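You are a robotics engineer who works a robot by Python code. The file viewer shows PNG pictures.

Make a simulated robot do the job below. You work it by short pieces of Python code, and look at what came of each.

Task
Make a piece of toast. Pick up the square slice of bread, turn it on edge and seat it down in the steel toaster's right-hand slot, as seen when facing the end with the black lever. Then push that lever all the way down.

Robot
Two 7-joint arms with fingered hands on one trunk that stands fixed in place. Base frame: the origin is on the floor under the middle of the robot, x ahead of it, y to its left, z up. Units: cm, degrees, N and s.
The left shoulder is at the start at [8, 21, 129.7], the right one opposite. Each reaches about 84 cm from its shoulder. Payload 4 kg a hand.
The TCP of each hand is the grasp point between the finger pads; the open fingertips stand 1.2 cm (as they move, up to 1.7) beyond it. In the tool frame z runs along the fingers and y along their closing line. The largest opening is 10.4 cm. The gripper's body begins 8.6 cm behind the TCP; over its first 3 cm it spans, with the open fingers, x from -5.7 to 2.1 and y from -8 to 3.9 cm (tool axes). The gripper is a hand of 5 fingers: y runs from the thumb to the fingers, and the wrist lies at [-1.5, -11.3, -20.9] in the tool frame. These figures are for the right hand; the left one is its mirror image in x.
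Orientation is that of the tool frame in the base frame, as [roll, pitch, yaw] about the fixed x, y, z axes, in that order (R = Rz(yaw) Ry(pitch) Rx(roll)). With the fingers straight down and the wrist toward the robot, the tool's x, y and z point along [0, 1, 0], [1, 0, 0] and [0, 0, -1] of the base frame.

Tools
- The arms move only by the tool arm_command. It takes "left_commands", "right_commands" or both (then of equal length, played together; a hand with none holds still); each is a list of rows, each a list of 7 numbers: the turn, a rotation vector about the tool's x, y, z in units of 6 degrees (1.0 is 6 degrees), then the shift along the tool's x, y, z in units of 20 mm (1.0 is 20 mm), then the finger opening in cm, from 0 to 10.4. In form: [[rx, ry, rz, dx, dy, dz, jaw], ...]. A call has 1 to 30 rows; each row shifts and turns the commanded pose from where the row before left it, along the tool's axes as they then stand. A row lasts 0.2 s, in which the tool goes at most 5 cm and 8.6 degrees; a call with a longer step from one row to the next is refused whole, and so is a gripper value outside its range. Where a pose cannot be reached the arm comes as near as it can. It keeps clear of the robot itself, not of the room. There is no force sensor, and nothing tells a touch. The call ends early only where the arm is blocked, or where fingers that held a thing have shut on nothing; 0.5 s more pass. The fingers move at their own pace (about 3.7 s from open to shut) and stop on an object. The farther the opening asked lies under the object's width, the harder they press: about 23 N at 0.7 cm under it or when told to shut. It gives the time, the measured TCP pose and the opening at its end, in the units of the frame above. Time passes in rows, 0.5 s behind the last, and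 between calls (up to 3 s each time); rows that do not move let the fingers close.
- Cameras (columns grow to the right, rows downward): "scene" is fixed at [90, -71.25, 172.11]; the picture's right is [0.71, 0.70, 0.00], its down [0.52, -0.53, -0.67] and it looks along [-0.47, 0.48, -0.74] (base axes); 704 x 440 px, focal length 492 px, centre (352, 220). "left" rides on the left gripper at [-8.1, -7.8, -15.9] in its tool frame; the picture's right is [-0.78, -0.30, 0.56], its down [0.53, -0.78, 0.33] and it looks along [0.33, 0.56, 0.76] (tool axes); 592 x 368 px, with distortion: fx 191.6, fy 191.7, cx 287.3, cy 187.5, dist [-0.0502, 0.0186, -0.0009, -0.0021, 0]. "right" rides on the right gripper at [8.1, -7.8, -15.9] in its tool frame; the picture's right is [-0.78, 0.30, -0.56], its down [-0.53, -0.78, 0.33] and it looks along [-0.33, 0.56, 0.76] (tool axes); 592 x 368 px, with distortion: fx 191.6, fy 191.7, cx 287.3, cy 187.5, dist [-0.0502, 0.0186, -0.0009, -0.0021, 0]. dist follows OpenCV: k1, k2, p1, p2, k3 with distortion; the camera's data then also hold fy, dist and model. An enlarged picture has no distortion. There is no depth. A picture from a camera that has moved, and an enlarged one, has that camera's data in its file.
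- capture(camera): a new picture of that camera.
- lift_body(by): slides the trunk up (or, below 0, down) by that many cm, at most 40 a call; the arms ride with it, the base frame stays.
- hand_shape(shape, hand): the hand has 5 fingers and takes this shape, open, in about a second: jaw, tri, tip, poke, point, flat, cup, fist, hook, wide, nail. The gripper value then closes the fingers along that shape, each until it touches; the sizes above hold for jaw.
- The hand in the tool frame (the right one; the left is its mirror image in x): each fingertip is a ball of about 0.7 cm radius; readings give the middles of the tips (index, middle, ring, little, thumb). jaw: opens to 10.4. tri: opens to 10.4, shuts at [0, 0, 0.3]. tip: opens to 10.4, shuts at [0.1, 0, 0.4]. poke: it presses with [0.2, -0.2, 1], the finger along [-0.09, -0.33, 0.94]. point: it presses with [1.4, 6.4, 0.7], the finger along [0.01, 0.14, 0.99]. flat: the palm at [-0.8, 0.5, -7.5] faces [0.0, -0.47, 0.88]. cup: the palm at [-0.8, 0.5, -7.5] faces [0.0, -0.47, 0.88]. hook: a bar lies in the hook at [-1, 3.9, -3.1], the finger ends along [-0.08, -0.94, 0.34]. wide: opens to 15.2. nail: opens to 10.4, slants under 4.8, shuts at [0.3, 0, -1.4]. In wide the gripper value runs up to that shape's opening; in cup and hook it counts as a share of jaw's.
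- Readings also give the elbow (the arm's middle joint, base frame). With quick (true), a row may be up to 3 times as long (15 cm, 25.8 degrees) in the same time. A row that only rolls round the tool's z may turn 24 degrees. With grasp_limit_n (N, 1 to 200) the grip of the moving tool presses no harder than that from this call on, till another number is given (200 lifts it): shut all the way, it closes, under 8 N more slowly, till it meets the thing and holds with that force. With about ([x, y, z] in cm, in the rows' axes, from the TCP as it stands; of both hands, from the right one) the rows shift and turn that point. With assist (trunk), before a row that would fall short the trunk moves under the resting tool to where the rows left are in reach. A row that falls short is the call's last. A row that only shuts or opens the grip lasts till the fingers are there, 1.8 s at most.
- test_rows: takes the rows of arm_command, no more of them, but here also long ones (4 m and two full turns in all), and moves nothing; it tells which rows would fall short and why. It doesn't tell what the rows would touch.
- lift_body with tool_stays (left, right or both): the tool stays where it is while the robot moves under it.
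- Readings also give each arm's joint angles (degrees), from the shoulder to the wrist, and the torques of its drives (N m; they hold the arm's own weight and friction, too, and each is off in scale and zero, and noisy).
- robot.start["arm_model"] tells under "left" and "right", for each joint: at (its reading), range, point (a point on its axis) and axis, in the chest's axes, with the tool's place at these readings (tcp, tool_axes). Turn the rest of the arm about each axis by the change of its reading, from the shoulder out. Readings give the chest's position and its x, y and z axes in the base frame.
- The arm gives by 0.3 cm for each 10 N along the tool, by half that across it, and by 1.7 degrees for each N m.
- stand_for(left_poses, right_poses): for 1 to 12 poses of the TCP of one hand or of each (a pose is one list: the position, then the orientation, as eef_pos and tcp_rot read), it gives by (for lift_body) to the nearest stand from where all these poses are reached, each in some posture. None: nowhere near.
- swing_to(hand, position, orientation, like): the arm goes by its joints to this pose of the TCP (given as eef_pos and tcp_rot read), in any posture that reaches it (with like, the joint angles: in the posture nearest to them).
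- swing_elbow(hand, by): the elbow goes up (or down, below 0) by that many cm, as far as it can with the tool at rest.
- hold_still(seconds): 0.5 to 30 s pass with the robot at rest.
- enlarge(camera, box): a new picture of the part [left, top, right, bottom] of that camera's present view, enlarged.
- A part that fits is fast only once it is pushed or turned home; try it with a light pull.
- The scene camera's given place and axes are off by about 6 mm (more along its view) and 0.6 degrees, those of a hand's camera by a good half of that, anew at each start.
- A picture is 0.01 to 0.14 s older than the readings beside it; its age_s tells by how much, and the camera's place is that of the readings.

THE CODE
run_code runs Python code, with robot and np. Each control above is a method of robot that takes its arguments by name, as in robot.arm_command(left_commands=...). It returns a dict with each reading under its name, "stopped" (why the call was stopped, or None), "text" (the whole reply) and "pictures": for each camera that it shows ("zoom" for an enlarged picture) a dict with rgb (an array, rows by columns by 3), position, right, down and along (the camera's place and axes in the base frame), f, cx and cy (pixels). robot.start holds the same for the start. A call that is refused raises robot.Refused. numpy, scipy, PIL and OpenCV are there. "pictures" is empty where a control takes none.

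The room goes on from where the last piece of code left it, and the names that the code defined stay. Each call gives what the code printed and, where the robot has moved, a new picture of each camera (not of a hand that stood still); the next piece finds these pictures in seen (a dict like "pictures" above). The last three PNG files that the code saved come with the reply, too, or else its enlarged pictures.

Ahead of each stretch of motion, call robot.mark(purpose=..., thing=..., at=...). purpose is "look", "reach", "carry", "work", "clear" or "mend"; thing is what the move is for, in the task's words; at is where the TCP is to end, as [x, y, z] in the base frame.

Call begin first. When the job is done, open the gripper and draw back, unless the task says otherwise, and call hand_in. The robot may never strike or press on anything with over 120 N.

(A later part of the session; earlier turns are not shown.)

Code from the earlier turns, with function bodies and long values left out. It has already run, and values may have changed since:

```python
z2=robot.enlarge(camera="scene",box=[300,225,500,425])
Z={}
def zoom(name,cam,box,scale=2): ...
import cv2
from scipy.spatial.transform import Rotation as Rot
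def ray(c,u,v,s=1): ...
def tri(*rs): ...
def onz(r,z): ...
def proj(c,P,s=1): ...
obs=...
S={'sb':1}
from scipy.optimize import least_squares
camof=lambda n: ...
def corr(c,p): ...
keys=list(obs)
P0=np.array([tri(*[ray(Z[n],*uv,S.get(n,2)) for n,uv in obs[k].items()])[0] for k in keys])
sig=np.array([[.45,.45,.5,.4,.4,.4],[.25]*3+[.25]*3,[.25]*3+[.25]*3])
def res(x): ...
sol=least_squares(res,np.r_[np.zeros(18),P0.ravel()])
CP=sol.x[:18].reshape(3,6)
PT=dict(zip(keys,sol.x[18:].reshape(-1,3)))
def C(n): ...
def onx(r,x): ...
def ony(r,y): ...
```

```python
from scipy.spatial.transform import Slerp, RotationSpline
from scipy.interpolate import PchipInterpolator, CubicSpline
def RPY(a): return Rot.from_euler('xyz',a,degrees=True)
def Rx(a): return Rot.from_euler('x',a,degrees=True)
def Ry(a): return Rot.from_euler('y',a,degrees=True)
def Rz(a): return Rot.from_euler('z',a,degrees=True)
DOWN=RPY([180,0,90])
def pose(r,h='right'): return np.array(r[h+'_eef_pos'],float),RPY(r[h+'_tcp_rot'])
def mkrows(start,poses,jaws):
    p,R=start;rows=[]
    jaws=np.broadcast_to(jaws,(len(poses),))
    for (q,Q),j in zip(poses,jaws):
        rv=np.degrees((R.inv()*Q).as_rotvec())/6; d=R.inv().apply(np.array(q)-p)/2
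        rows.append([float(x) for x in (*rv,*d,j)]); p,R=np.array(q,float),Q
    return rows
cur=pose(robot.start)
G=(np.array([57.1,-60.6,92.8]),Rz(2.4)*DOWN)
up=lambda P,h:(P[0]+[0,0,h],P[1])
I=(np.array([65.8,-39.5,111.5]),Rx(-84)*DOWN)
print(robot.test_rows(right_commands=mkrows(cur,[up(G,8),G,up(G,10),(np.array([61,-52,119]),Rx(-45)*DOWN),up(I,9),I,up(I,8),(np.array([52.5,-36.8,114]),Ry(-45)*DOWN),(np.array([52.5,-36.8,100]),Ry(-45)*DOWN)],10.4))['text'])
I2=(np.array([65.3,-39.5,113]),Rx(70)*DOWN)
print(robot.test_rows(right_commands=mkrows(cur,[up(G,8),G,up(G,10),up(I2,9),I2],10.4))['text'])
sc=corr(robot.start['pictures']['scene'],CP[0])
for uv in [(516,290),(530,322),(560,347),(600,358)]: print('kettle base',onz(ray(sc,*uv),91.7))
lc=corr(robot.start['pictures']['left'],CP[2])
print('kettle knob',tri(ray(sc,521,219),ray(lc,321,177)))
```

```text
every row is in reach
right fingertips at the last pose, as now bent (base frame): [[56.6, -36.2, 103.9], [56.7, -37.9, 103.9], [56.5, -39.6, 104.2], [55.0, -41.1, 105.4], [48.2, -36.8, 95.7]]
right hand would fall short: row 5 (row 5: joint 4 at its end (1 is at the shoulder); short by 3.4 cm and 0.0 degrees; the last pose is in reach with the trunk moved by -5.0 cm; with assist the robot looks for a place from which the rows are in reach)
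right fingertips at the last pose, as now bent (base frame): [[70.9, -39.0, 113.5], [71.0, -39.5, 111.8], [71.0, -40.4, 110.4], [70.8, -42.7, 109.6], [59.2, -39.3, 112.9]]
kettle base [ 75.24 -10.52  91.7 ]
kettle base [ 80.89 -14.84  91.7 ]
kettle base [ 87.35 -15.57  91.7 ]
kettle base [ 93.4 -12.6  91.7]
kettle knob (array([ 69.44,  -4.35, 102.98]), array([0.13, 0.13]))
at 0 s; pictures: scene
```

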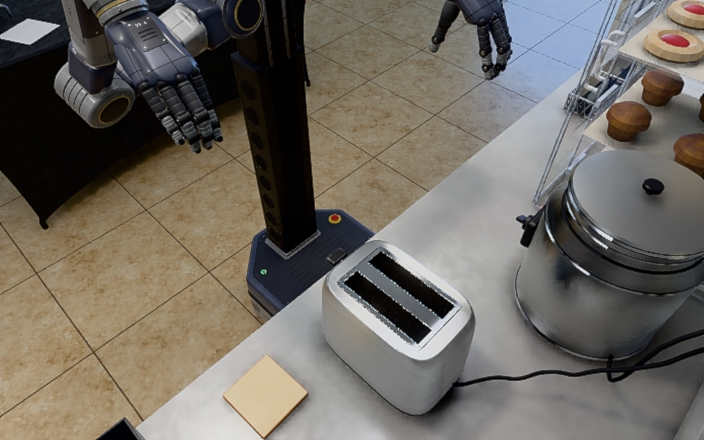

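```python
def path(start,wps,n,ease=True):
    P=np.array([start[0]]+[w[0] for w in wps],float); Rs=Rot.concatenate([start[1]]+[w[1] for w in wps])
    seg=[max(np.linalg.norm(P[i+1]-P[i]),np.degrees((Rs[i].inv()*Rs[i+1]).magnitude())*0.45,1e-3) for i in range(len(P)-1)]
    s=np.r_[0,np.cumsum(seg)];s/=s[-1]
    t=np.arange(1,n+1)/n
    if ease:
        w=np.minimum(1,np.minimum(np.arange(n)+0.7,np.arange(n)[::-1]+0.7)/max(1,n*0.22)); t=np.cumsum(w)/w.sum()
    t=np.clip(t,0,1)
    pp=PchipInterpolator(s,P)(t)
    rv=np.array([(r*start[1].inv()).as_rotvec() for r in Rs]); rr=PchipInterpolator(s,rv)(t)
    return [(p,Rot.from_rotvec(r)*start[1]) for p,r in zip(pp,rr)]
def show(r):
    print('stopped:',r['stopped'],'t',r['time'])
    for k in ('right_eef_pos','right_tcp_rot','right_gripper_width','right_fingertips','right_joint angles','right_joint torques','right_elbow','chest position'): print(k,r.get(k))
    p,R=pose(r); print('tips world',p+R.apply(np.array(r['right_fingertips'])))
def go(wps,n,jaw,ease=True,**kw):
    global cur,last
    ps=path(cur,wps,n,ease); rows=mkrows(cur,ps,jaw)
    r=robot.arm_command(right_commands=rows,**kw); last=r
    cur=ps[-1]; show(r); p,R=pose(r)
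    print('err',p-cur[0],np.degrees((R*cur[1].inv()).as_rotvec()))
    return r
pre=up(G,5)
robot.mark(purpose="reach",thing="square slice of bread",at=list(map(float,G[0])))
r=robot.hand_shape(shape="wide",hand="right"); show(r); tips_w=r['right_fingertips']
r=go([(np.array([55.5,-59.6,105.0]),G[1]),pre],16,np.linspace(15.2,12.6,16))
print(r['text'])
```

```text
stopped: None t 0.9
right_eef_pos [35.45, -47.54, 131.09]
right_tcp_rot [-180.0, -0.2, 90.0]
right_gripper_width 14.76
right_fingertips [[0.54, 8.15, -1.2], [-1.19, 7.97, -1.05], [-2.74, 8.02, -1.43], [-4.45, 7.43, -3.41], [-0.09, -8.27, -1.25]]
right_joint angles [84.3, 85.2, -27.4, 91.3, 82.6, -115.4, -0.3]
right_joint torques [1.78, 13.29, 3.72, -1.49, -0.04, 0.79, -0.15]
right_elbow [10.11, -50.76, 125.58]
chest position [0.26, -0.18, 129.68]
tips world [[ 43.6  -47.   132.29]
 [ 43.42 -48.73 132.14]
 [ 43.47 -50.28 132.51]
 [ 42.88 -52.   134.48]
 [ 27.18 -47.63 132.34]]
stopped: None t 5.3
right_eef_pos [56.79, -60.56, 97.74]
right_tcp_rot [-180.0, 0.3, 92.4]
right_gripper_width 12.56
right_fingertips [[0.59, 7.07, -0.39], [-1.14, 6.93, -0.3], [-2.71, 7.1, -0.68], [-4.3, 6.84, -2.62], [-0.04, -7.1, -0.37]]
right_joint angles [60.4, 68.6, -50.6, 31.8, 71.2, -61.9, -45.4]
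right_joint torques [1.46, 17.34, 3.06, 2.32, 0.5, 0.45, -0.15]
right_elbow [20.07, -45.71, 117.6]
chest position [0.28, -0.19, 129.65]
tips world [[ 63.83 -59.67  98.13]
 [ 63.76 -61.41  98.05]
 [ 64.   -62.97  98.43]
 [ 63.8  -64.56 100.38]
 [ 49.7  -60.9   98.11]]
err [-0.31  0.04 -0.06] [-0.3  -0.01 -0.  ]
time: 5.3
left_eef_pos: [50.6, -4.48, 128.26]
left_tcp_rot: [-179.8, -0.1, 89.9]
left_gripper_width: 10.37
left_shape: jaw
left_fingertips: [[-0.61, 5.8, 0.28], [1.05, 5.93, 0.43], [2.88, 6.04, 0.04], [4.28, 5.66, -1.88], [0.06, -5.98, 0.23]]
left_joint angles: [-3.1, 94.6, -52.4, 79.3, 46.0, -115.6, 60.5]
left_joint torques: [-0.32, 13.21, 4.1, -0.18, -0.87, 0.51, -0.02]
left_elbow: [37.97, 21.22, 130.69]
right_eef_pos: [56.79, -60.56, 97.74]
right_tcp_rot: [-180.0, 0.3, 92.4]
right_gripper_width: 12.56
right_shape: wide
right_fingertips: [[0.59, 7.07, -0.39], [-1.14, 6.93, -0.3], [-2.71, 7.1, -0.68], [-4.3, 6.84, -2.62], [-0.04, -7.1, -0.37]]
right_joint angles: [60.4, 68.6, -50.6, 31.8, 71.2, -61.9, -45.4]
right_joint torques: [1.46, 17.34, 3.06, 2.32, 0.5, 0.45, -0.15]
right_elbow: [20.07, -45.71, 117.6]
right joints allow a turn about the tool's z of: [110.0, -10.0]
trunk travel left (down, up): [-67.2, 16.8]
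chest position: [0.28, -0.19, 129.65]
chest axes: [[1.0, 0.0, -0.0029], [0.0, 1.0, 0.0018], [0.0029, -0.0018, 1.0]]
at 5 s; pictures: scene, right
```

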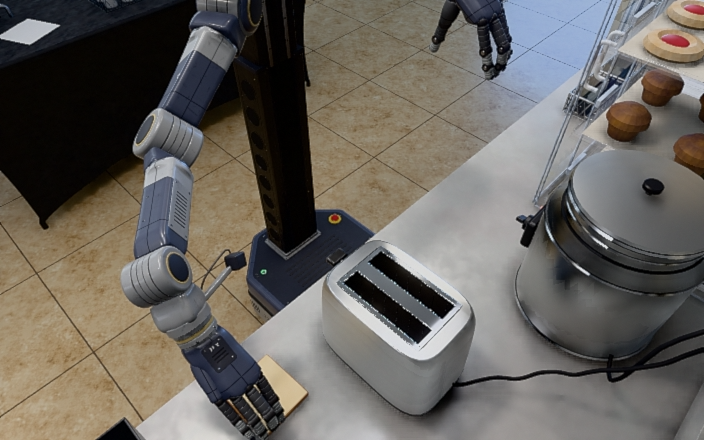

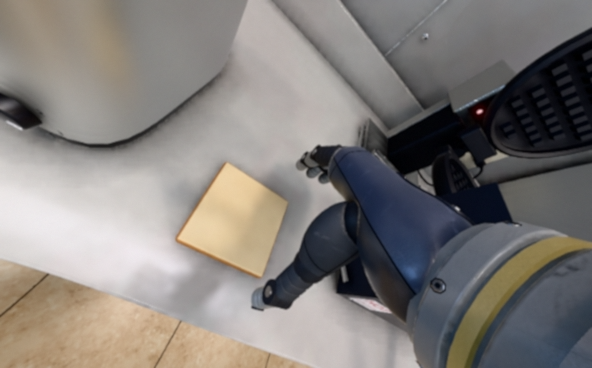

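```python
r1=last
zoom('rb2','right',[165,140,335,315]);zoom('sh2','scene',[110,230,320,440]);zoom('sf2','scene',[205,370,315,440]);
print({a:b for a,b in Z['rb2'].items() if a!='rgb'})
```

```text
rb2 398.5 375.4 100.0 (373, 592, 3)
sh2 1030.9 639.0 -21.0 (440, 704, 3)
sf2 3092.8 930.3 -942.9 (440, 704, 3)
{'position': array([ 48.64, -52.75, 113.81]), 'right': array([ 0.33, -0.76,  0.56]), 'down': array([-0.75, -0.57, -0.33]), 'along': array([ 0.57, -0.31, -0.76]), 'f': 398.5, 'cx': 375.4, 'cy': 100.0, 'age_s': 0.129}
at 5 s; pictures: rb2.png, sh2.png, sf2.png
```

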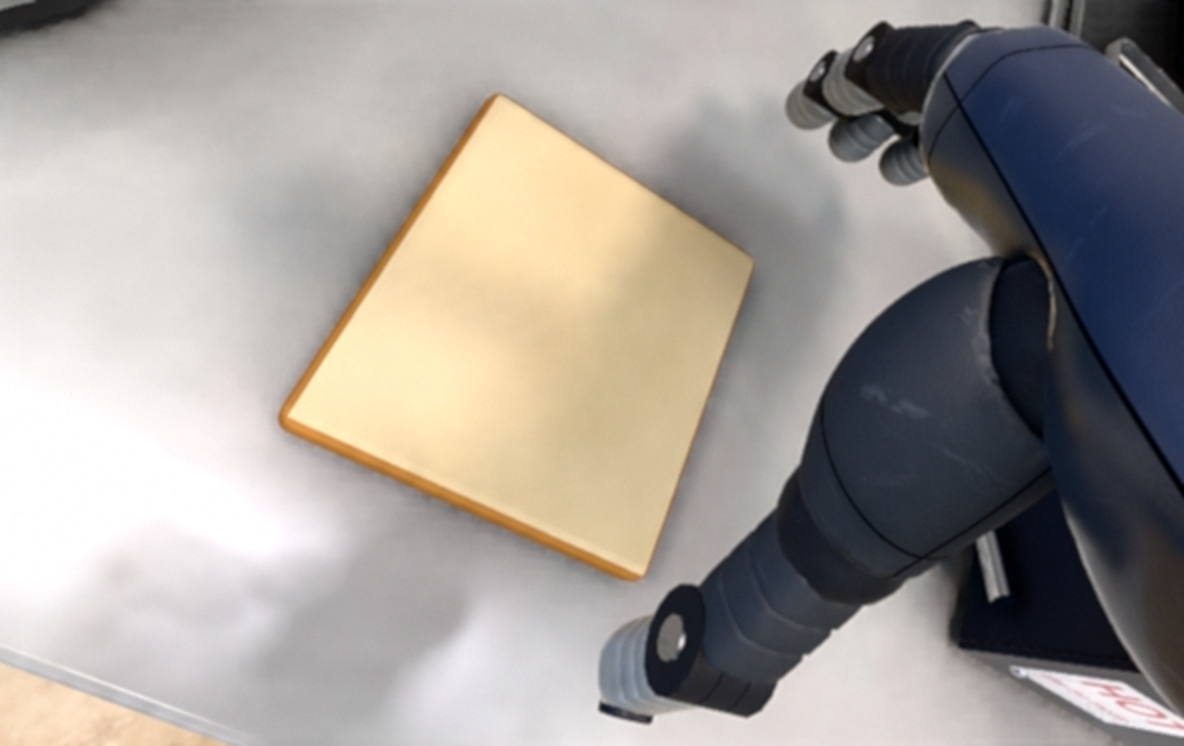

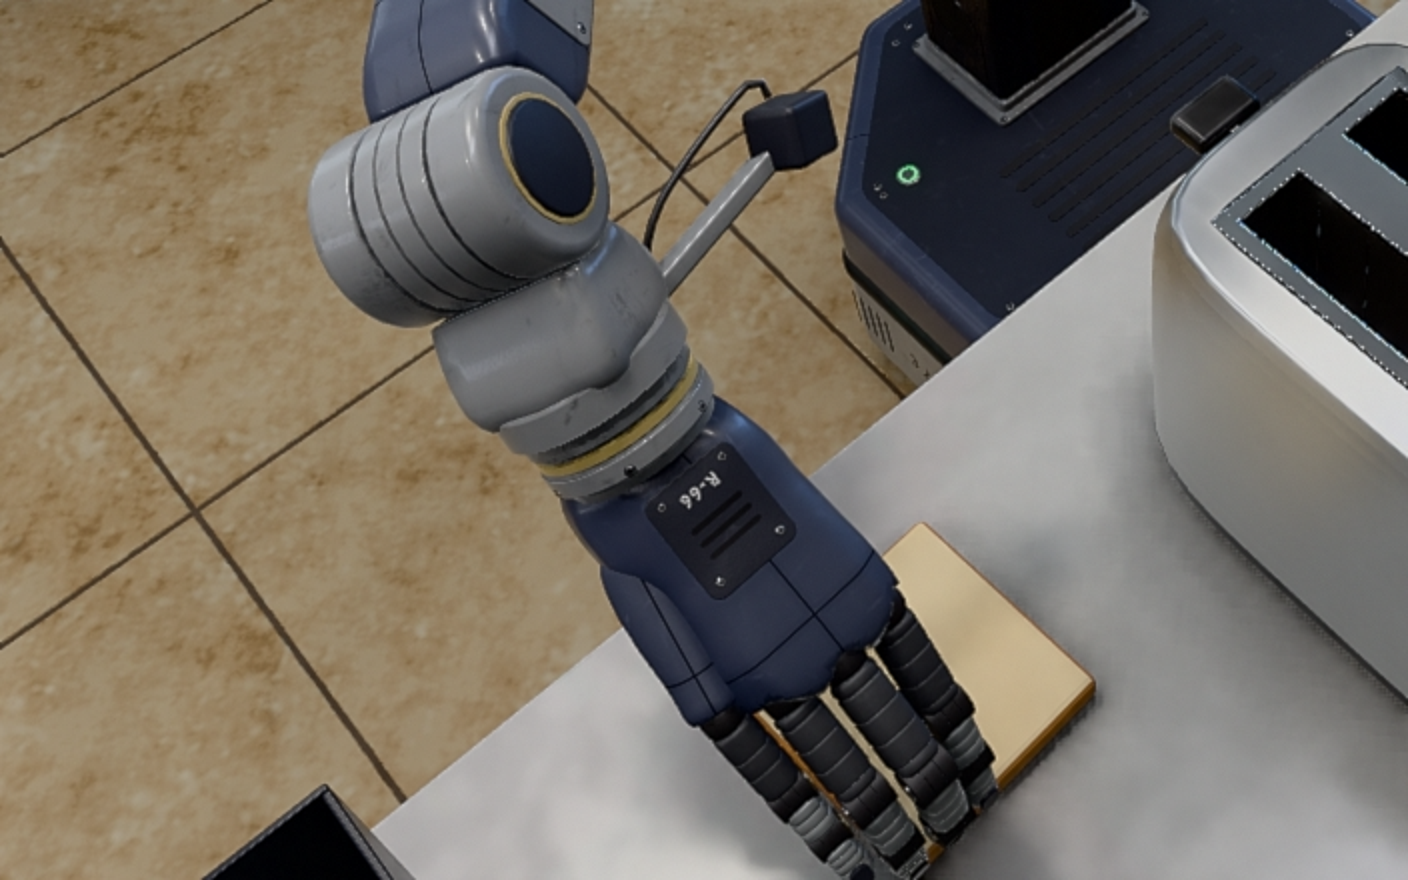

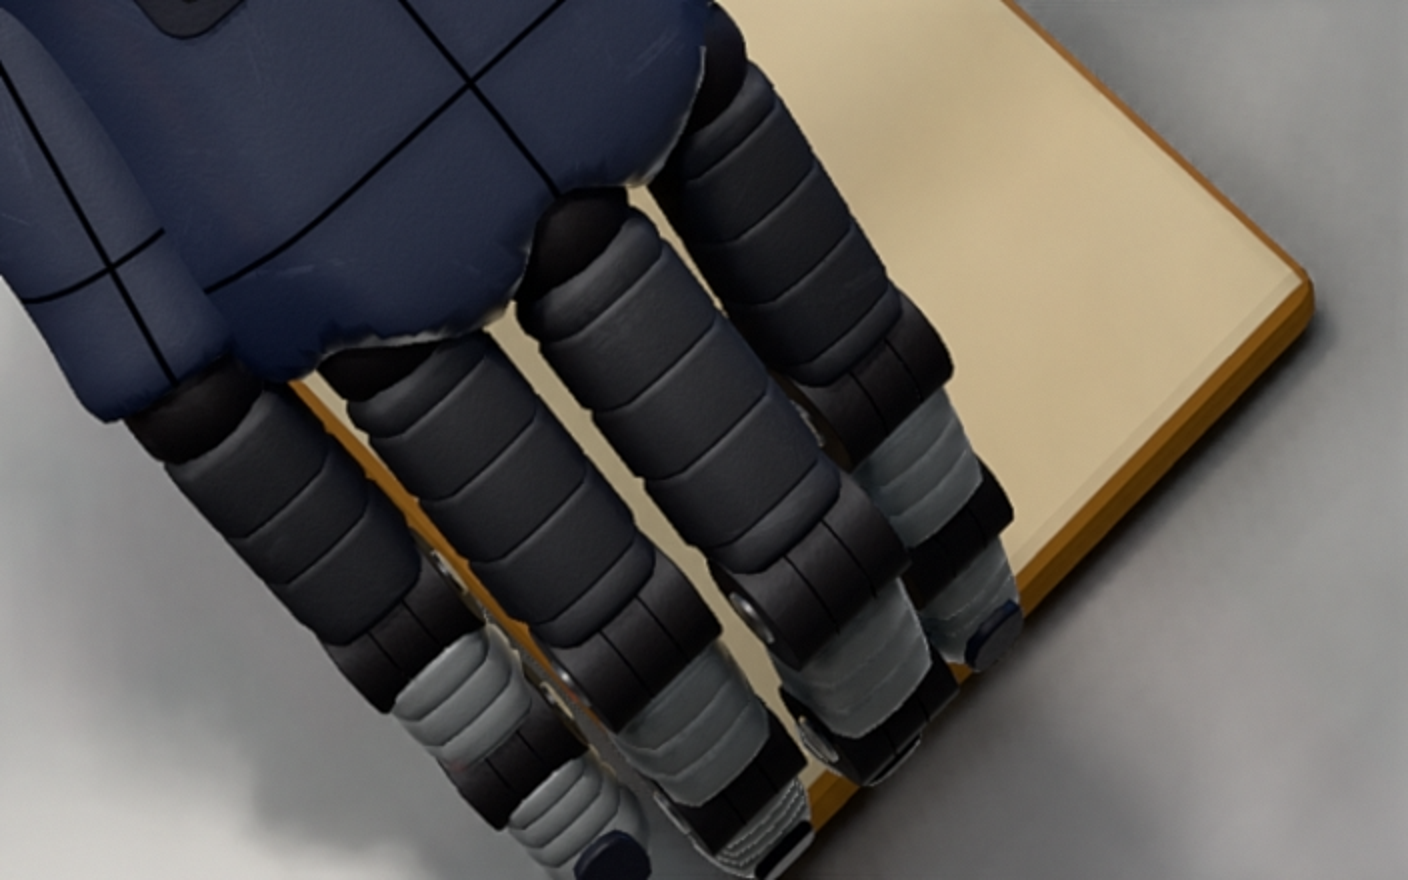

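```python
def corr(c,p):
    c=dict(c); A=np.array([c['right'],c['down'],c['along']]).T
    c['position']=np.array(c['position'])+A@p[:3]
    A=A@Rot.from_rotvec(np.radians(p[3:6])).as_matrix()
    c['right'],c['down'],c['along']=A.T
    return c
obs['B_near_l'].update(rb2=(288,417),r1=(207,221),sb=(361,99))
obs['B_near_r'].update(rb2=(643,575),r1=(936,602),sb=(185,260))
obs['B_far_l'].update(rb2=(499,94),s1=(982,381),sb=(523,249))
obs['B_far_r'].update(rb2=(754,261),s2=(667,805))
p1,R1=pose(r1); tw=p1+R1.apply(np.array(r1['right_fingertips']))
p0,R0=pose(robot.start); tw0=p0+R0.apply(np.array(robot.start['right_fingertips']))
print(proj(Z['rb2'],tw,2)); print(proj(Z['sf2'],tw,2)); print(proj(Z['sh'],tw0,2))
known=[('rb2',tw[0],(810,105),5),('rb2',tw[1],(852,139),5),('rb2',tw[2],(900,164),5),('rb2',tw[4],(631,681),7),
       ('sh',tw0[0],(957,690),6),('sh',tw0[1],(893,735),6),('sh',tw0[2],(828,755),6),('sh',tw0[3],(733,705),6),('sf2',tw[0],(975,622),9)]
keys=list(obs)
def bundle():
    global CP,PT
    keys=list(obs)
    P0=np.array([tri(*[ray(Z[n],*uv,S.get(n,2)) for n,uv in obs[k].items()])[0] for k in keys])
    def res(x):
        cp=x[:18].reshape(3,6);P=x[18:].reshape(-1,3);r=list((cp/sig).ravel())
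        cc={n:corr(Z[n],cp[camof(n)]) for n in Z}
        for k,p in zip(keys,P):
            for n,uv in obs[k].items():
                s=S.get(n,2); sg=0.04*Z[n]['f']*s/np.linalg.norm(p-Z[n]['position'])
                r+=list((proj(cc[n],p,s)[0]-uv)/(sg*(1 if k[0] in 'RLB' else 3)))
        for n,p,uv,sg in known: r+=list((proj(cc[n],p,2)[0]-uv)/sg)
        return np.array(r)
    sol=least_squares(res,np.r_[np.zeros(18),P0.ravel()])
    print(sol.cost); CP=sol.x[:18].reshape(3,6);print(CP)
    PT=dict(zip(keys,sol.x[18:].reshape(-1,3)))
    sd=np.sqrt(np.diag(np.linalg.inv(sol.jac.T@sol.jac)))[18:].reshape(-1,3)
    for k,s in zip(keys,sd): print(k,PT[k],s)
bundle()
for k in keys:
    if k[0]=='B': print(k,'right only',tri(ray(Z['rb'],*obs[k]['rb'],2),ray(Z['rb2'],*obs[k]['rb2'],2)))
zoom('rc2','right',[170,222,220,258]);
```

```text
[[802.68 118.13]
 [844.15 156.61]
 [892.75 176.92]
 [978.64 190.37]
 [630.98 675.66]]
[[961.44 630.35]
 [843.96 736.8 ]
 [747.1  839.42]
 [600.43 873.22]
 [171.37 -87.61]]
[[954.5  701.  ]
 [895.15 739.24]
 [822.75 761.44]
 [738.81 721.25]
 [653.13 491.43]]
24.451305919600138
[[ 0.1   0.24  0.12 -0.01 -0.11  0.23]
 [-0.17  0.14  0.38 -0.55  0.19  0.02]
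 [-0.01 -0.01 -0.11  0.09 -0.02 -0.1 ]]
R_near_r [ 58.63 -41.36 109.1 ] [0.07 0.06 0.09]
R_near_l [ 58.66 -38.18 109.  ] [0.07 0.06 0.09]
R_far_l [ 73.53 -38.21 108.91] [0.09 0.07 0.1 ]
R_far_r [ 73.55 -41.42 108.99] [0.08 0.07 0.1 ]
L_near_r [ 58.64 -35.8  109.05] [0.07 0.06 0.09]
L_near_l [ 58.66 -32.58 108.96] [0.08 0.07 0.09]
L_far_l [ 73.55 -32.55 108.89] [0.09 0.08 0.1 ]
L_far_r [ 73.53 -35.81 108.96] [0.09 0.08 0.1 ]
B_near_l [ 51.64 -53.42  92.6 ] [0.07 0.07 0.11]
B_near_r [ 52.06 -62.98  92.68] [0.06 0.07 0.1 ]
B_far_l [ 61.66 -52.97  92.64] [0.07 0.06 0.1 ]
B_far_r [ 62.07 -62.54  92.68] [0.06 0.06 0.1 ]
lever_top [ 52.8  -36.97 106.5 ] [0.09 0.08 0.13]
track_bot_l [ 53.98 -36.69  98.17] [0.11 0.11 0.22]
track_bot_r [ 53.94 -37.34  98.27] [0.11 0.11 0.22]
track_top_l [ 54.55 -36.64 106.15] [0.1  0.11 0.18]
track_top_r [ 54.52 -37.28 106.28] [0.1  0.11 0.18]
dial_mark [ 52.82 -41.03  95.05] [0.11 0.12 0.24]
button [ 53.71 -33.98  95.16] [0.12 0.1  0.24]
B_near_l right only (array([ 51.81, -53.07,  93.14]), array([0.22, 0.22]))
B_near_r right only (array([ 51.99, -62.14,  94.19]), array([0.09, 0.09]))
B_far_l right only (array([ 62.69, -52.7 ,  91.86]), array([0.15, 0.15]))
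B_far_r right only (array([ 57.37, -58.76, 100.79]), array([0.17, 0.17]))
rc2 1919.9 1232.7 -347.9 (373, 592, 3)
at 5 s; pictures: rc2.png
```

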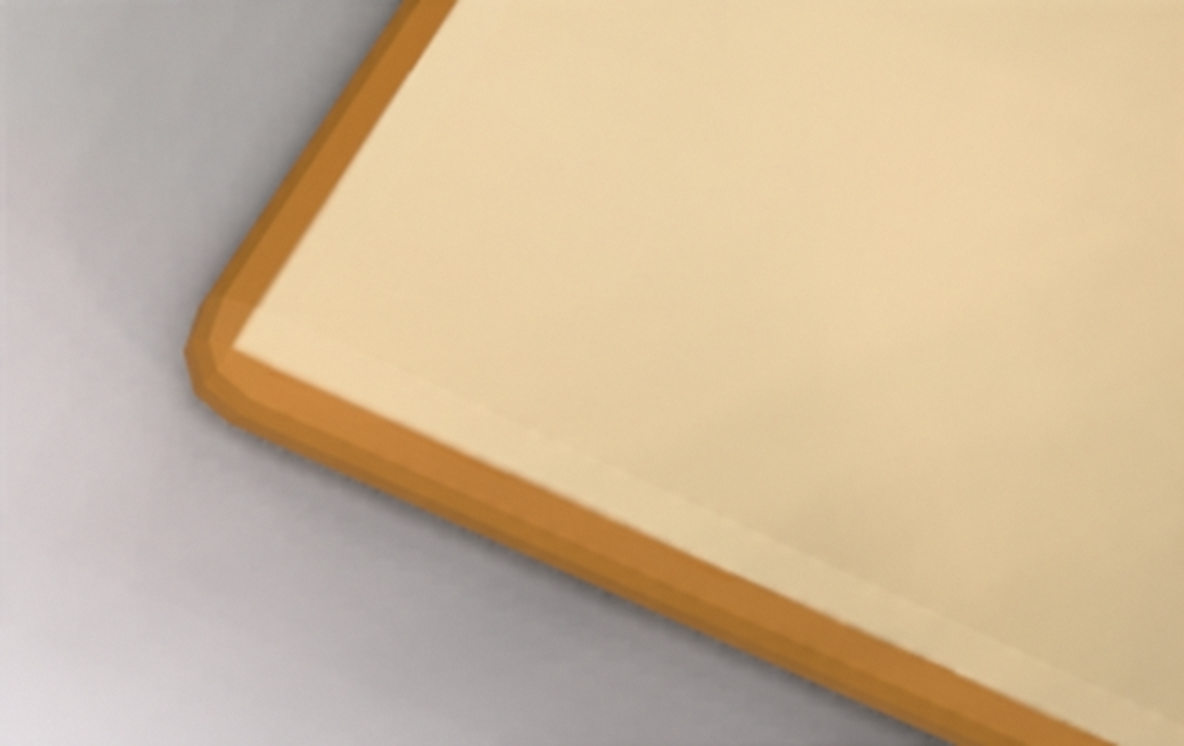

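```python
Bc=np.mean([PT[k] for k in keys if k[0]=='B'],0)
ex=(PT['B_far_l']+PT['B_far_r']-PT['B_near_l']-PT['B_near_r'])/2; Lx=np.linalg.norm(ex); ex[2]=0; ex/=np.linalg.norm(ex)
ey=np.cross([0,0,1],ex); Ly=((PT['B_far_l']-PT['B_far_r']+PT['B_near_l']-PT['B_near_r'])/2)@ey
print(Bc,Lx,Ly,np.degrees(np.arctan2(ex[1],ex[0])))
def meas(n,crumb,other,out):
    c=C(n); p=onz(ray(c,*crumb,2),Bc[2]); o,d=ray(c,*other,2)
    o2=np.array([(o-p)@out,(o-p)[2]]); d2=np.array([d@out,d[2]]); d2/=np.linalg.norm(d2)
    nn=np.array([-d2[1],d2[0]]); return nn,o2@nn
M=[('flat',meas('s2',(1408,45),(1406,0),ex)),('ring',meas('s2',(1408,45),(1408,95),ex)),('sil',meas('s2',(1408,45),(1408,160),ex)),
('sil',meas('s2',(0,113),(0,203),-ey)),('sil',meas('s1',(498,879),(585,879),ex)),('sil',meas('s1',(572,0),(600,0),ey)),
('sil',meas('r1',(207,221),(195,268),-ex)),('sil',meas('r1',(301,0),(259,0),ey)),
('sil',meas('rc2',(233,348),(235,424),-ex)),('sil',meas('rc2',(458,0),(401,0),ey)),('sil',meas('rc2',(1120,745),(955,745),-ex))]
for k,(nn,d) in M: print(k,np.degrees(np.arctan2(-nn[1],nn[0])).round(1),round(d,3))
def prof(r,T): return np.array([(0,0),(.5*r,-.134*r),(.866*r,-.5*r),(r,-r),(r,-T+r),(.866*r,-T+.5*r),(.5*r,-T+.134*r),(0,-T)])-[.5*r,-.134*r]
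def f(x):
    P=prof(*x); return [({'flat':P[0]@nn,'ring':P[2]@nn,'sil':(P@nn).max()}[k]-d) for k,(nn,d) in M]
s=least_squares(f,[.45,1.2]);print(s.x,np.round(s.fun,3))
```

```text
[ 56.86 -57.98  92.65] 10.025813352436376 9.574929811006493 2.534243274694811
flat 19.4 -0.184
ring 19.1 0.195
sil 18.9 0.449
sil 6.9 0.324
sil 18.9 0.446
sil -13.9 0.139
sil 22.9 0.498
sil 15.2 0.42
sil 7.2 0.282
sil 1.4 0.217
sil 7.2 0.299
[0.41 1.22] [-0.03 -0.01  0.   -0.03  0.01 -0.03  0.01 -0.03  0.02  0.01 -0.  ]
at 5 s; pictures: none, as the robot has not moved
```

```python
Gp=Bc-2.95*ey; Gp[2]=92.55
GR=Rz(2.5)*Ry(-0.7)*DOWN
print(Gp, GR.apply([[0.6,5.9,.3],[-1.1,5.9,.4],[0,-6,.2]]))
r=go([(Gp+[0.3,-0.03,0.06],Rx(0.0)*GR)],7,np.linspace(12.6,11.9,7))
r2=r
zoom('rb3','right',[150,130,340,320]);zoom('sf3','scene',[205,370,315,440]);
```

```text
[ 56.99 -60.93  92.55] [[ 5.87  0.86 -0.23]
 [ 5.95 -0.84 -0.33]
 [-5.99 -0.26 -0.27]]
stopped: None t 7.1
right_eef_pos [56.9, -60.82, 92.68]
right_tcp_rot [179.6, 0.1, 92.4]
right_gripper_width 11.7
right_fingertips [[0.58, 6.47, -0.1], [-1.09, 6.56, -0.03], [-2.75, 6.75, -0.37], [-4.33, 6.45, -2.37], [-0.02, -6.43, -0.11]]
right_joint angles [57.0, 66.2, -47.8, 22.6, 72.8, -56.4, -53.8]
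right_joint torques [1.83, 17.47, 2.25, 3.09, 0.46, 0.43, -0.1]
right_elbow [21.08, -44.53, 116.25]
chest position [0.28, -0.19, 129.65]
tips world [[ 63.34 -59.97  92.82]
 [ 63.5  -61.63  92.76]
 [ 63.76 -63.28  93.1 ]
 [ 63.51 -64.87  95.1 ]
 [ 50.48 -61.11  92.75]]
err [-0.39  0.14  0.07] [-0.11  0.3  -0.1 ]
rb3 366.1 378.8 111.9 (373, 592, 3)
sf3 3092.8 930.3 -942.9 (440, 704, 3)
at 7 s; pictures: scene, right, rb3.png, sf3.png
```

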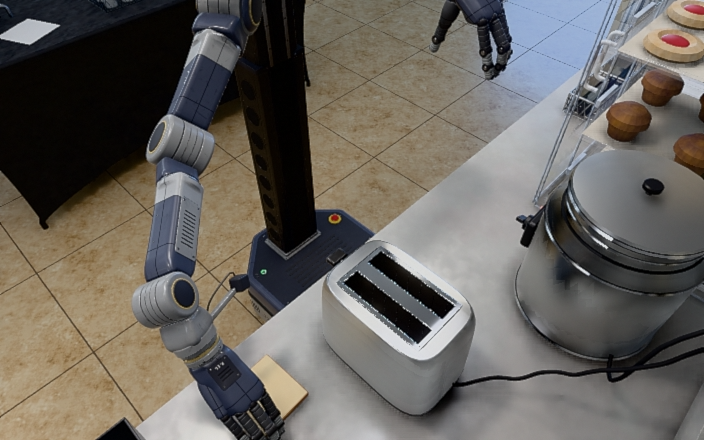

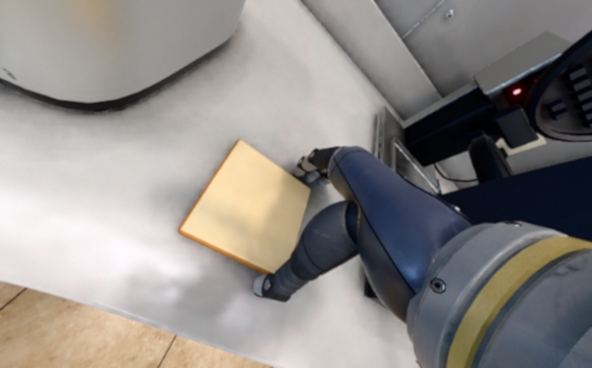

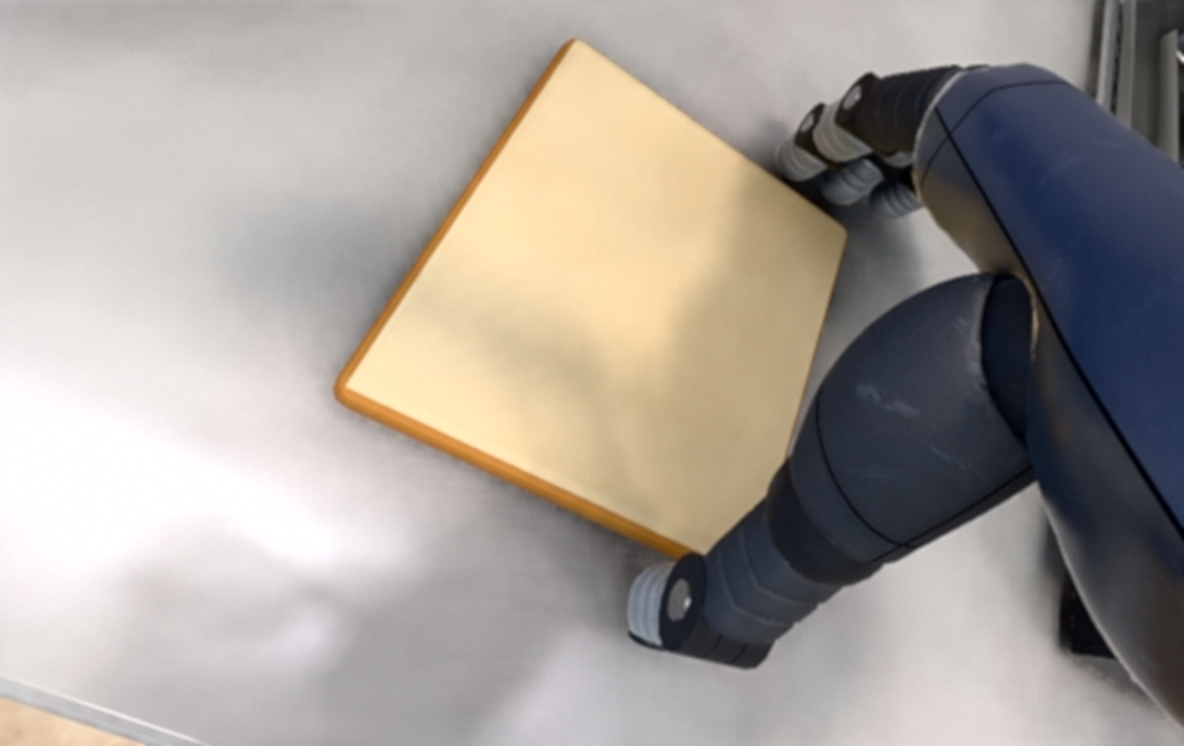

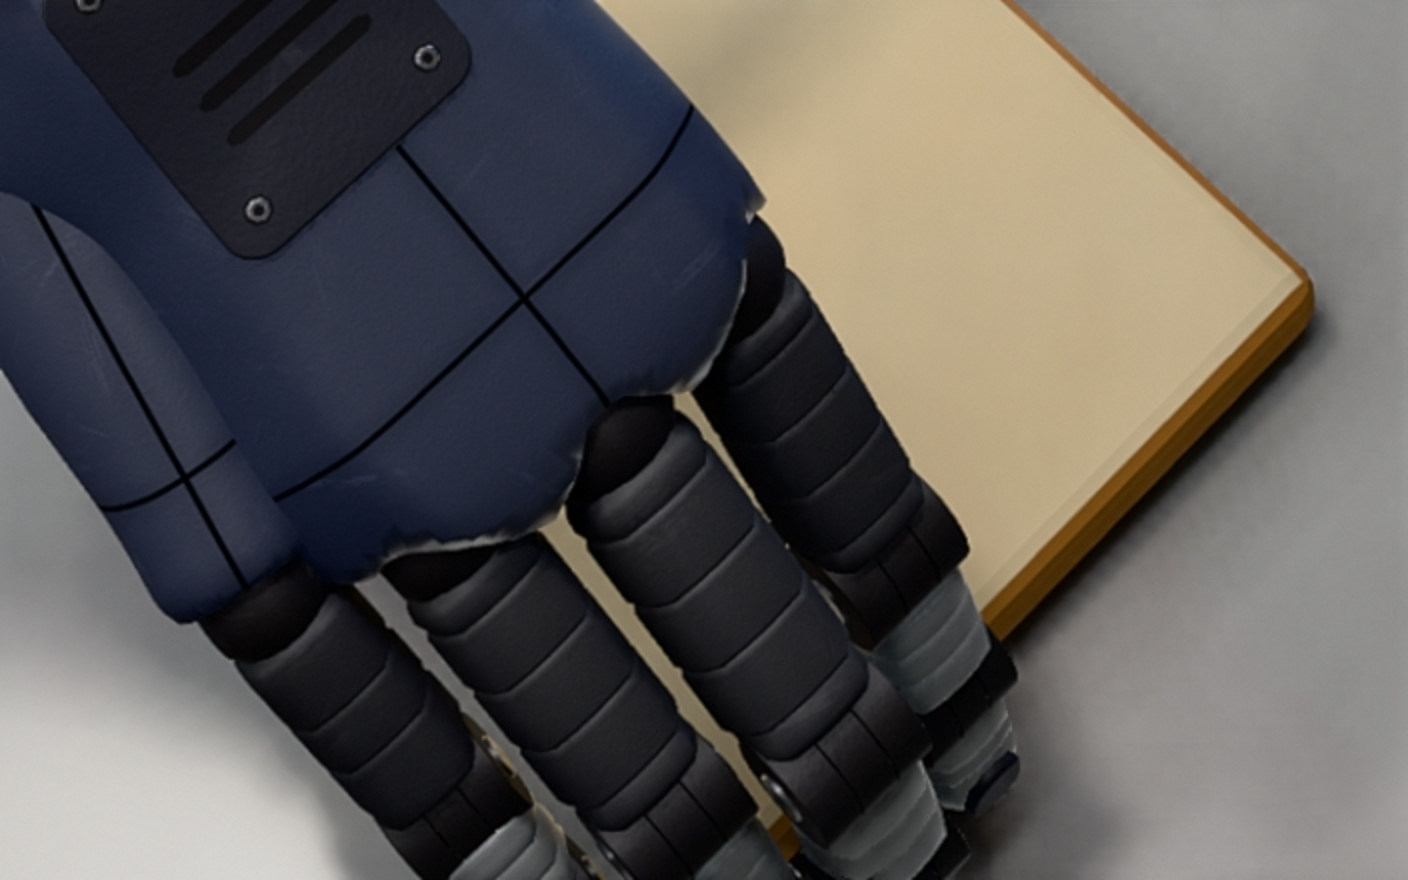

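```python
print(proj(C('rb3'),[PT[k] for k in ('B_near_l','B_far_l','B_far_r')],2))
obs['B_near_l'].update(rb3=(345,385),rc2=(233,348));obs['B_far_l'].update(rb3=(576,39));obs['B_far_r'].update(rb3=(846,230))
bundle()
```

```text
[[345.5  388.83]
 [576.99  40.59]
 [846.81 233.71]]
29.141160898630883
[[ 0.05  0.3   0.12  0.04 -0.06  0.23]
 [-0.16  0.15  0.37 -0.52  0.2   0.16]
 [-0.02 -0.05 -0.12  0.17 -0.04 -0.06]]
R_near_r [ 58.65 -41.37 109.15] [0.07 0.06 0.08]
R_near_l [ 58.69 -38.19 109.06] [0.07 0.06 0.08]
R_far_l [ 73.55 -38.24 108.98] [0.08 0.07 0.09]
R_far_r [ 73.57 -41.45 109.06] [0.08 0.07 0.09]
L_near_r [ 58.67 -35.81 109.11] [0.07 0.06 0.09]
L_near_l [ 58.69 -32.59 109.03] [0.08 0.06 0.09]
L_far_l [ 73.57 -32.58 108.97] [0.09 0.07 0.1 ]
L_far_r [ 73.56 -35.85 109.04] [0.09 0.07 0.09]
B_near_l [ 51.66 -53.4   92.65] [0.06 0.06 0.1 ]
B_near_r [ 52.07 -62.95  92.71] [0.06 0.06 0.09]
B_far_l [ 61.67 -52.96  92.69] [0.07 0.06 0.09]
B_far_r [ 62.09 -62.51  92.72] [0.06 0.06 0.08]
lever_top [ 52.84 -36.97 106.56] [0.09 0.08 0.13]
track_bot_l [ 54.01 -36.68  98.26] [0.11 0.11 0.22]
track_bot_r [ 53.98 -37.34  98.35] [0.11 0.11 0.22]
track_top_l [ 54.59 -36.64 106.22] [0.1  0.11 0.18]
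track_top_r [ 54.55 -37.29 106.34] [0.1  0.11 0.18]
dial_mark [ 52.85 -41.01  95.13] [0.11 0.12 0.24]
button [ 53.75 -33.97  95.25] [0.11 0.1  0.24]
at 7 s; pictures: none, as the robot has not moved
```

```python
ps=path(cur,[(cur[0]+[0.05,-0.1,-0.18],cur[1])],3,False); ps+= [ps[-1]]*3
r=robot.arm_command(right_commands=mkrows(cur,ps,[11.3,10.9,10.5,9.7,9.7,9.7]),grasp_limit_n=10); cur=ps[-1]; last=r3=r
show(r); print(r['text'][-400:])
zoom('rb4','right',[150,130,340,320]);zoom('sf4','scene',[205,370,315,440]);
```

```text
stopped: None t 9.7
right_eef_pos [57.09, -60.93, 92.62]
right_tcp_rot [179.5, 0.1, 92.4]
right_gripper_width 9.02
right_fingertips [[0.58, 5.18, 0.46], [-1.15, 5.3, 0.32], [-2.74, 4.69, 0.02], [-4.29, 4.78, -1.54], [0.02, -5.1, 0.27]]
right_joint angles [56.3, 66.6, -47.4, 21.1, 73.2, -55.9, -54.8]
right_joint torques [1.15, 17.22, 1.92, 2.06, 0.34, 0.19, -0.16]
right_elbow [21.89, -44.52, 116.37]
chest position [0.26, -0.16, 129.65]
tips world [[ 62.25 -60.13  92.2 ]
 [ 62.44 -61.86  92.35]
 [ 61.89 -63.47  92.65]
 [ 62.03 -65.01  94.21]
 [ 52.   -61.12  92.31]]
1, 0.27]]
right_joint angles: [56.3, 66.6, -47.4, 21.1, 73.2, -55.9, -54.8]
right_joint torques: [1.15, 17.22, 1.92, 2.06, 0.34, 0.19, -0.16]
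right_elbow: [21.89, -44.52, 116.37]
right joints allow a turn about the tool's z of: [100.0, 0.0]
trunk travel left (down, up): [-67.2, 16.8]
chest position: [0.26, -0.16, 129.65]
chest axes: [[1.0, 0.0, -0.0027], [0.0, 1.0, 0.0015], [0.0027, -0.0015, 1.0]]
rb4 366.1 378.8 111.9 (373, 592, 3)
sf4 3092.8 930.3 -942.9 (440, 704, 3)
at 10 s; pictures: scene, right, rb4.png, sf4.png
```

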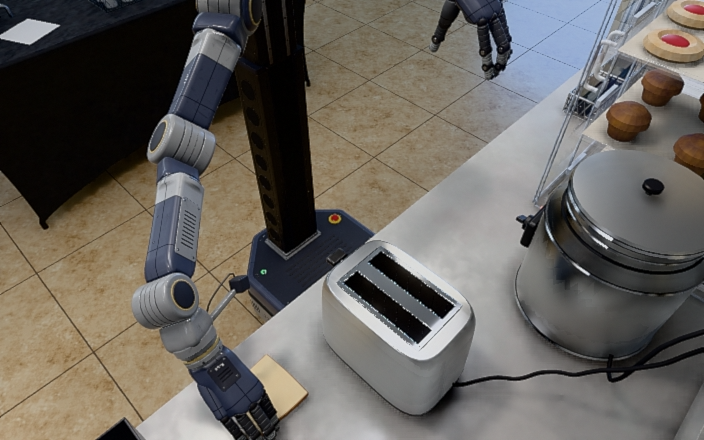

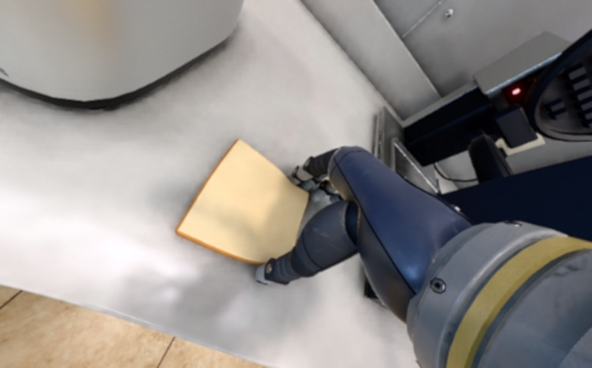

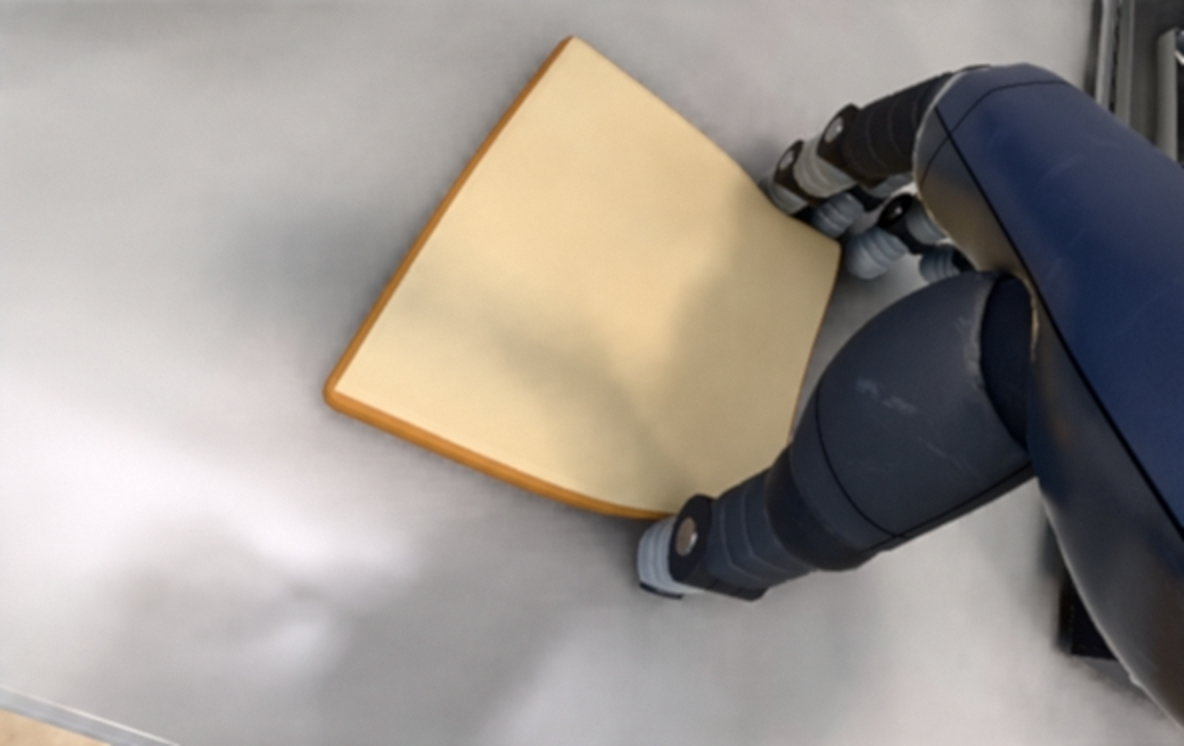

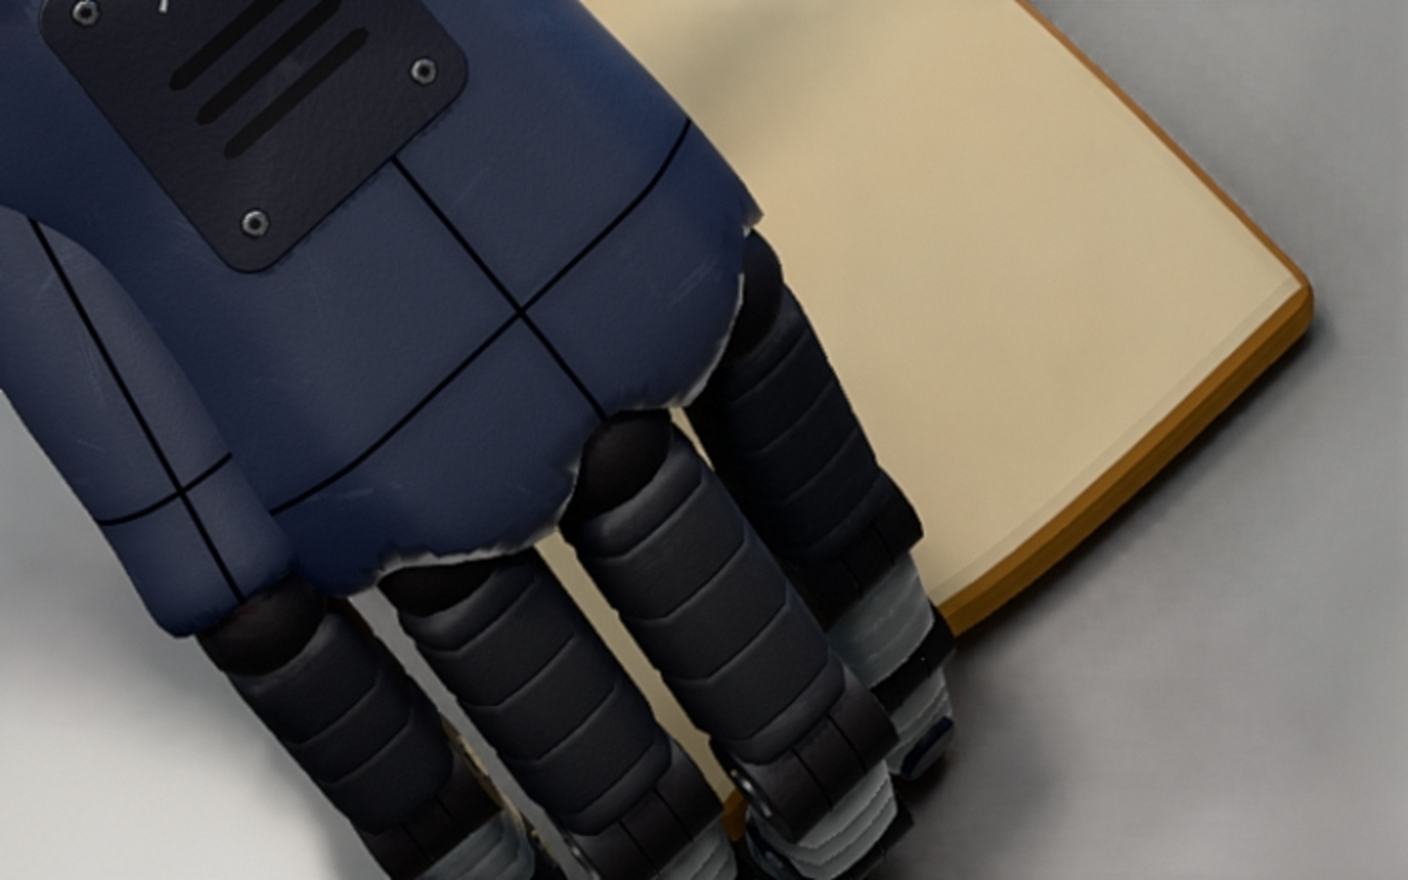

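```python
robot.mark(purpose="carry",thing="square slice of bread",at=[66.0,-39.5,111.3])
r=go([(cur[0]+[0,0,4.0],cur[1])],7,9.7,grasp_limit_n=5); r4=r
zoom('rb5','right',[150,130,340,320]);zoom('sf5','scene',[190,330,330,440]);
```

```text
stopped: None t 11.5
right_eef_pos [56.98, -61.14, 96.55]
right_tcp_rot [179.7, 0.1, 92.4]
right_gripper_width 9.56
right_fingertips [[0.59, 5.54, 0.45], [-1.08, 5.44, 0.36], [-2.72, 5.52, -0.01], [-4.31, 5.33, -1.75], [-0.03, -5.53, 0.26]]
right_joint angles [59.5, 68.7, -51.1, 28.2, 73.4, -59.9, -48.4]
right_joint torques [1.05, 18.11, 3.2, 2.25, 0.56, 0.36, -0.16]
right_elbow [20.75, -45.48, 117.63]
chest position [0.28, -0.19, 129.64]
tips world [[ 62.49 -60.32  96.13]
 [ 62.46 -61.99  96.22]
 [ 62.61 -63.63  96.59]
 [ 62.48 -65.22  98.34]
 [ 51.46 -61.4   96.26]]
err [-0.36 -0.08  0.12] [-0.12  0.4  -0.1 ]
rb5 366.1 378.8 111.9 (373, 592, 3)
sf5 1968.2 720.0 -440.0 (440, 704, 3)
at 11 s; pictures: scene, right, rb5.png, sf5.png
```

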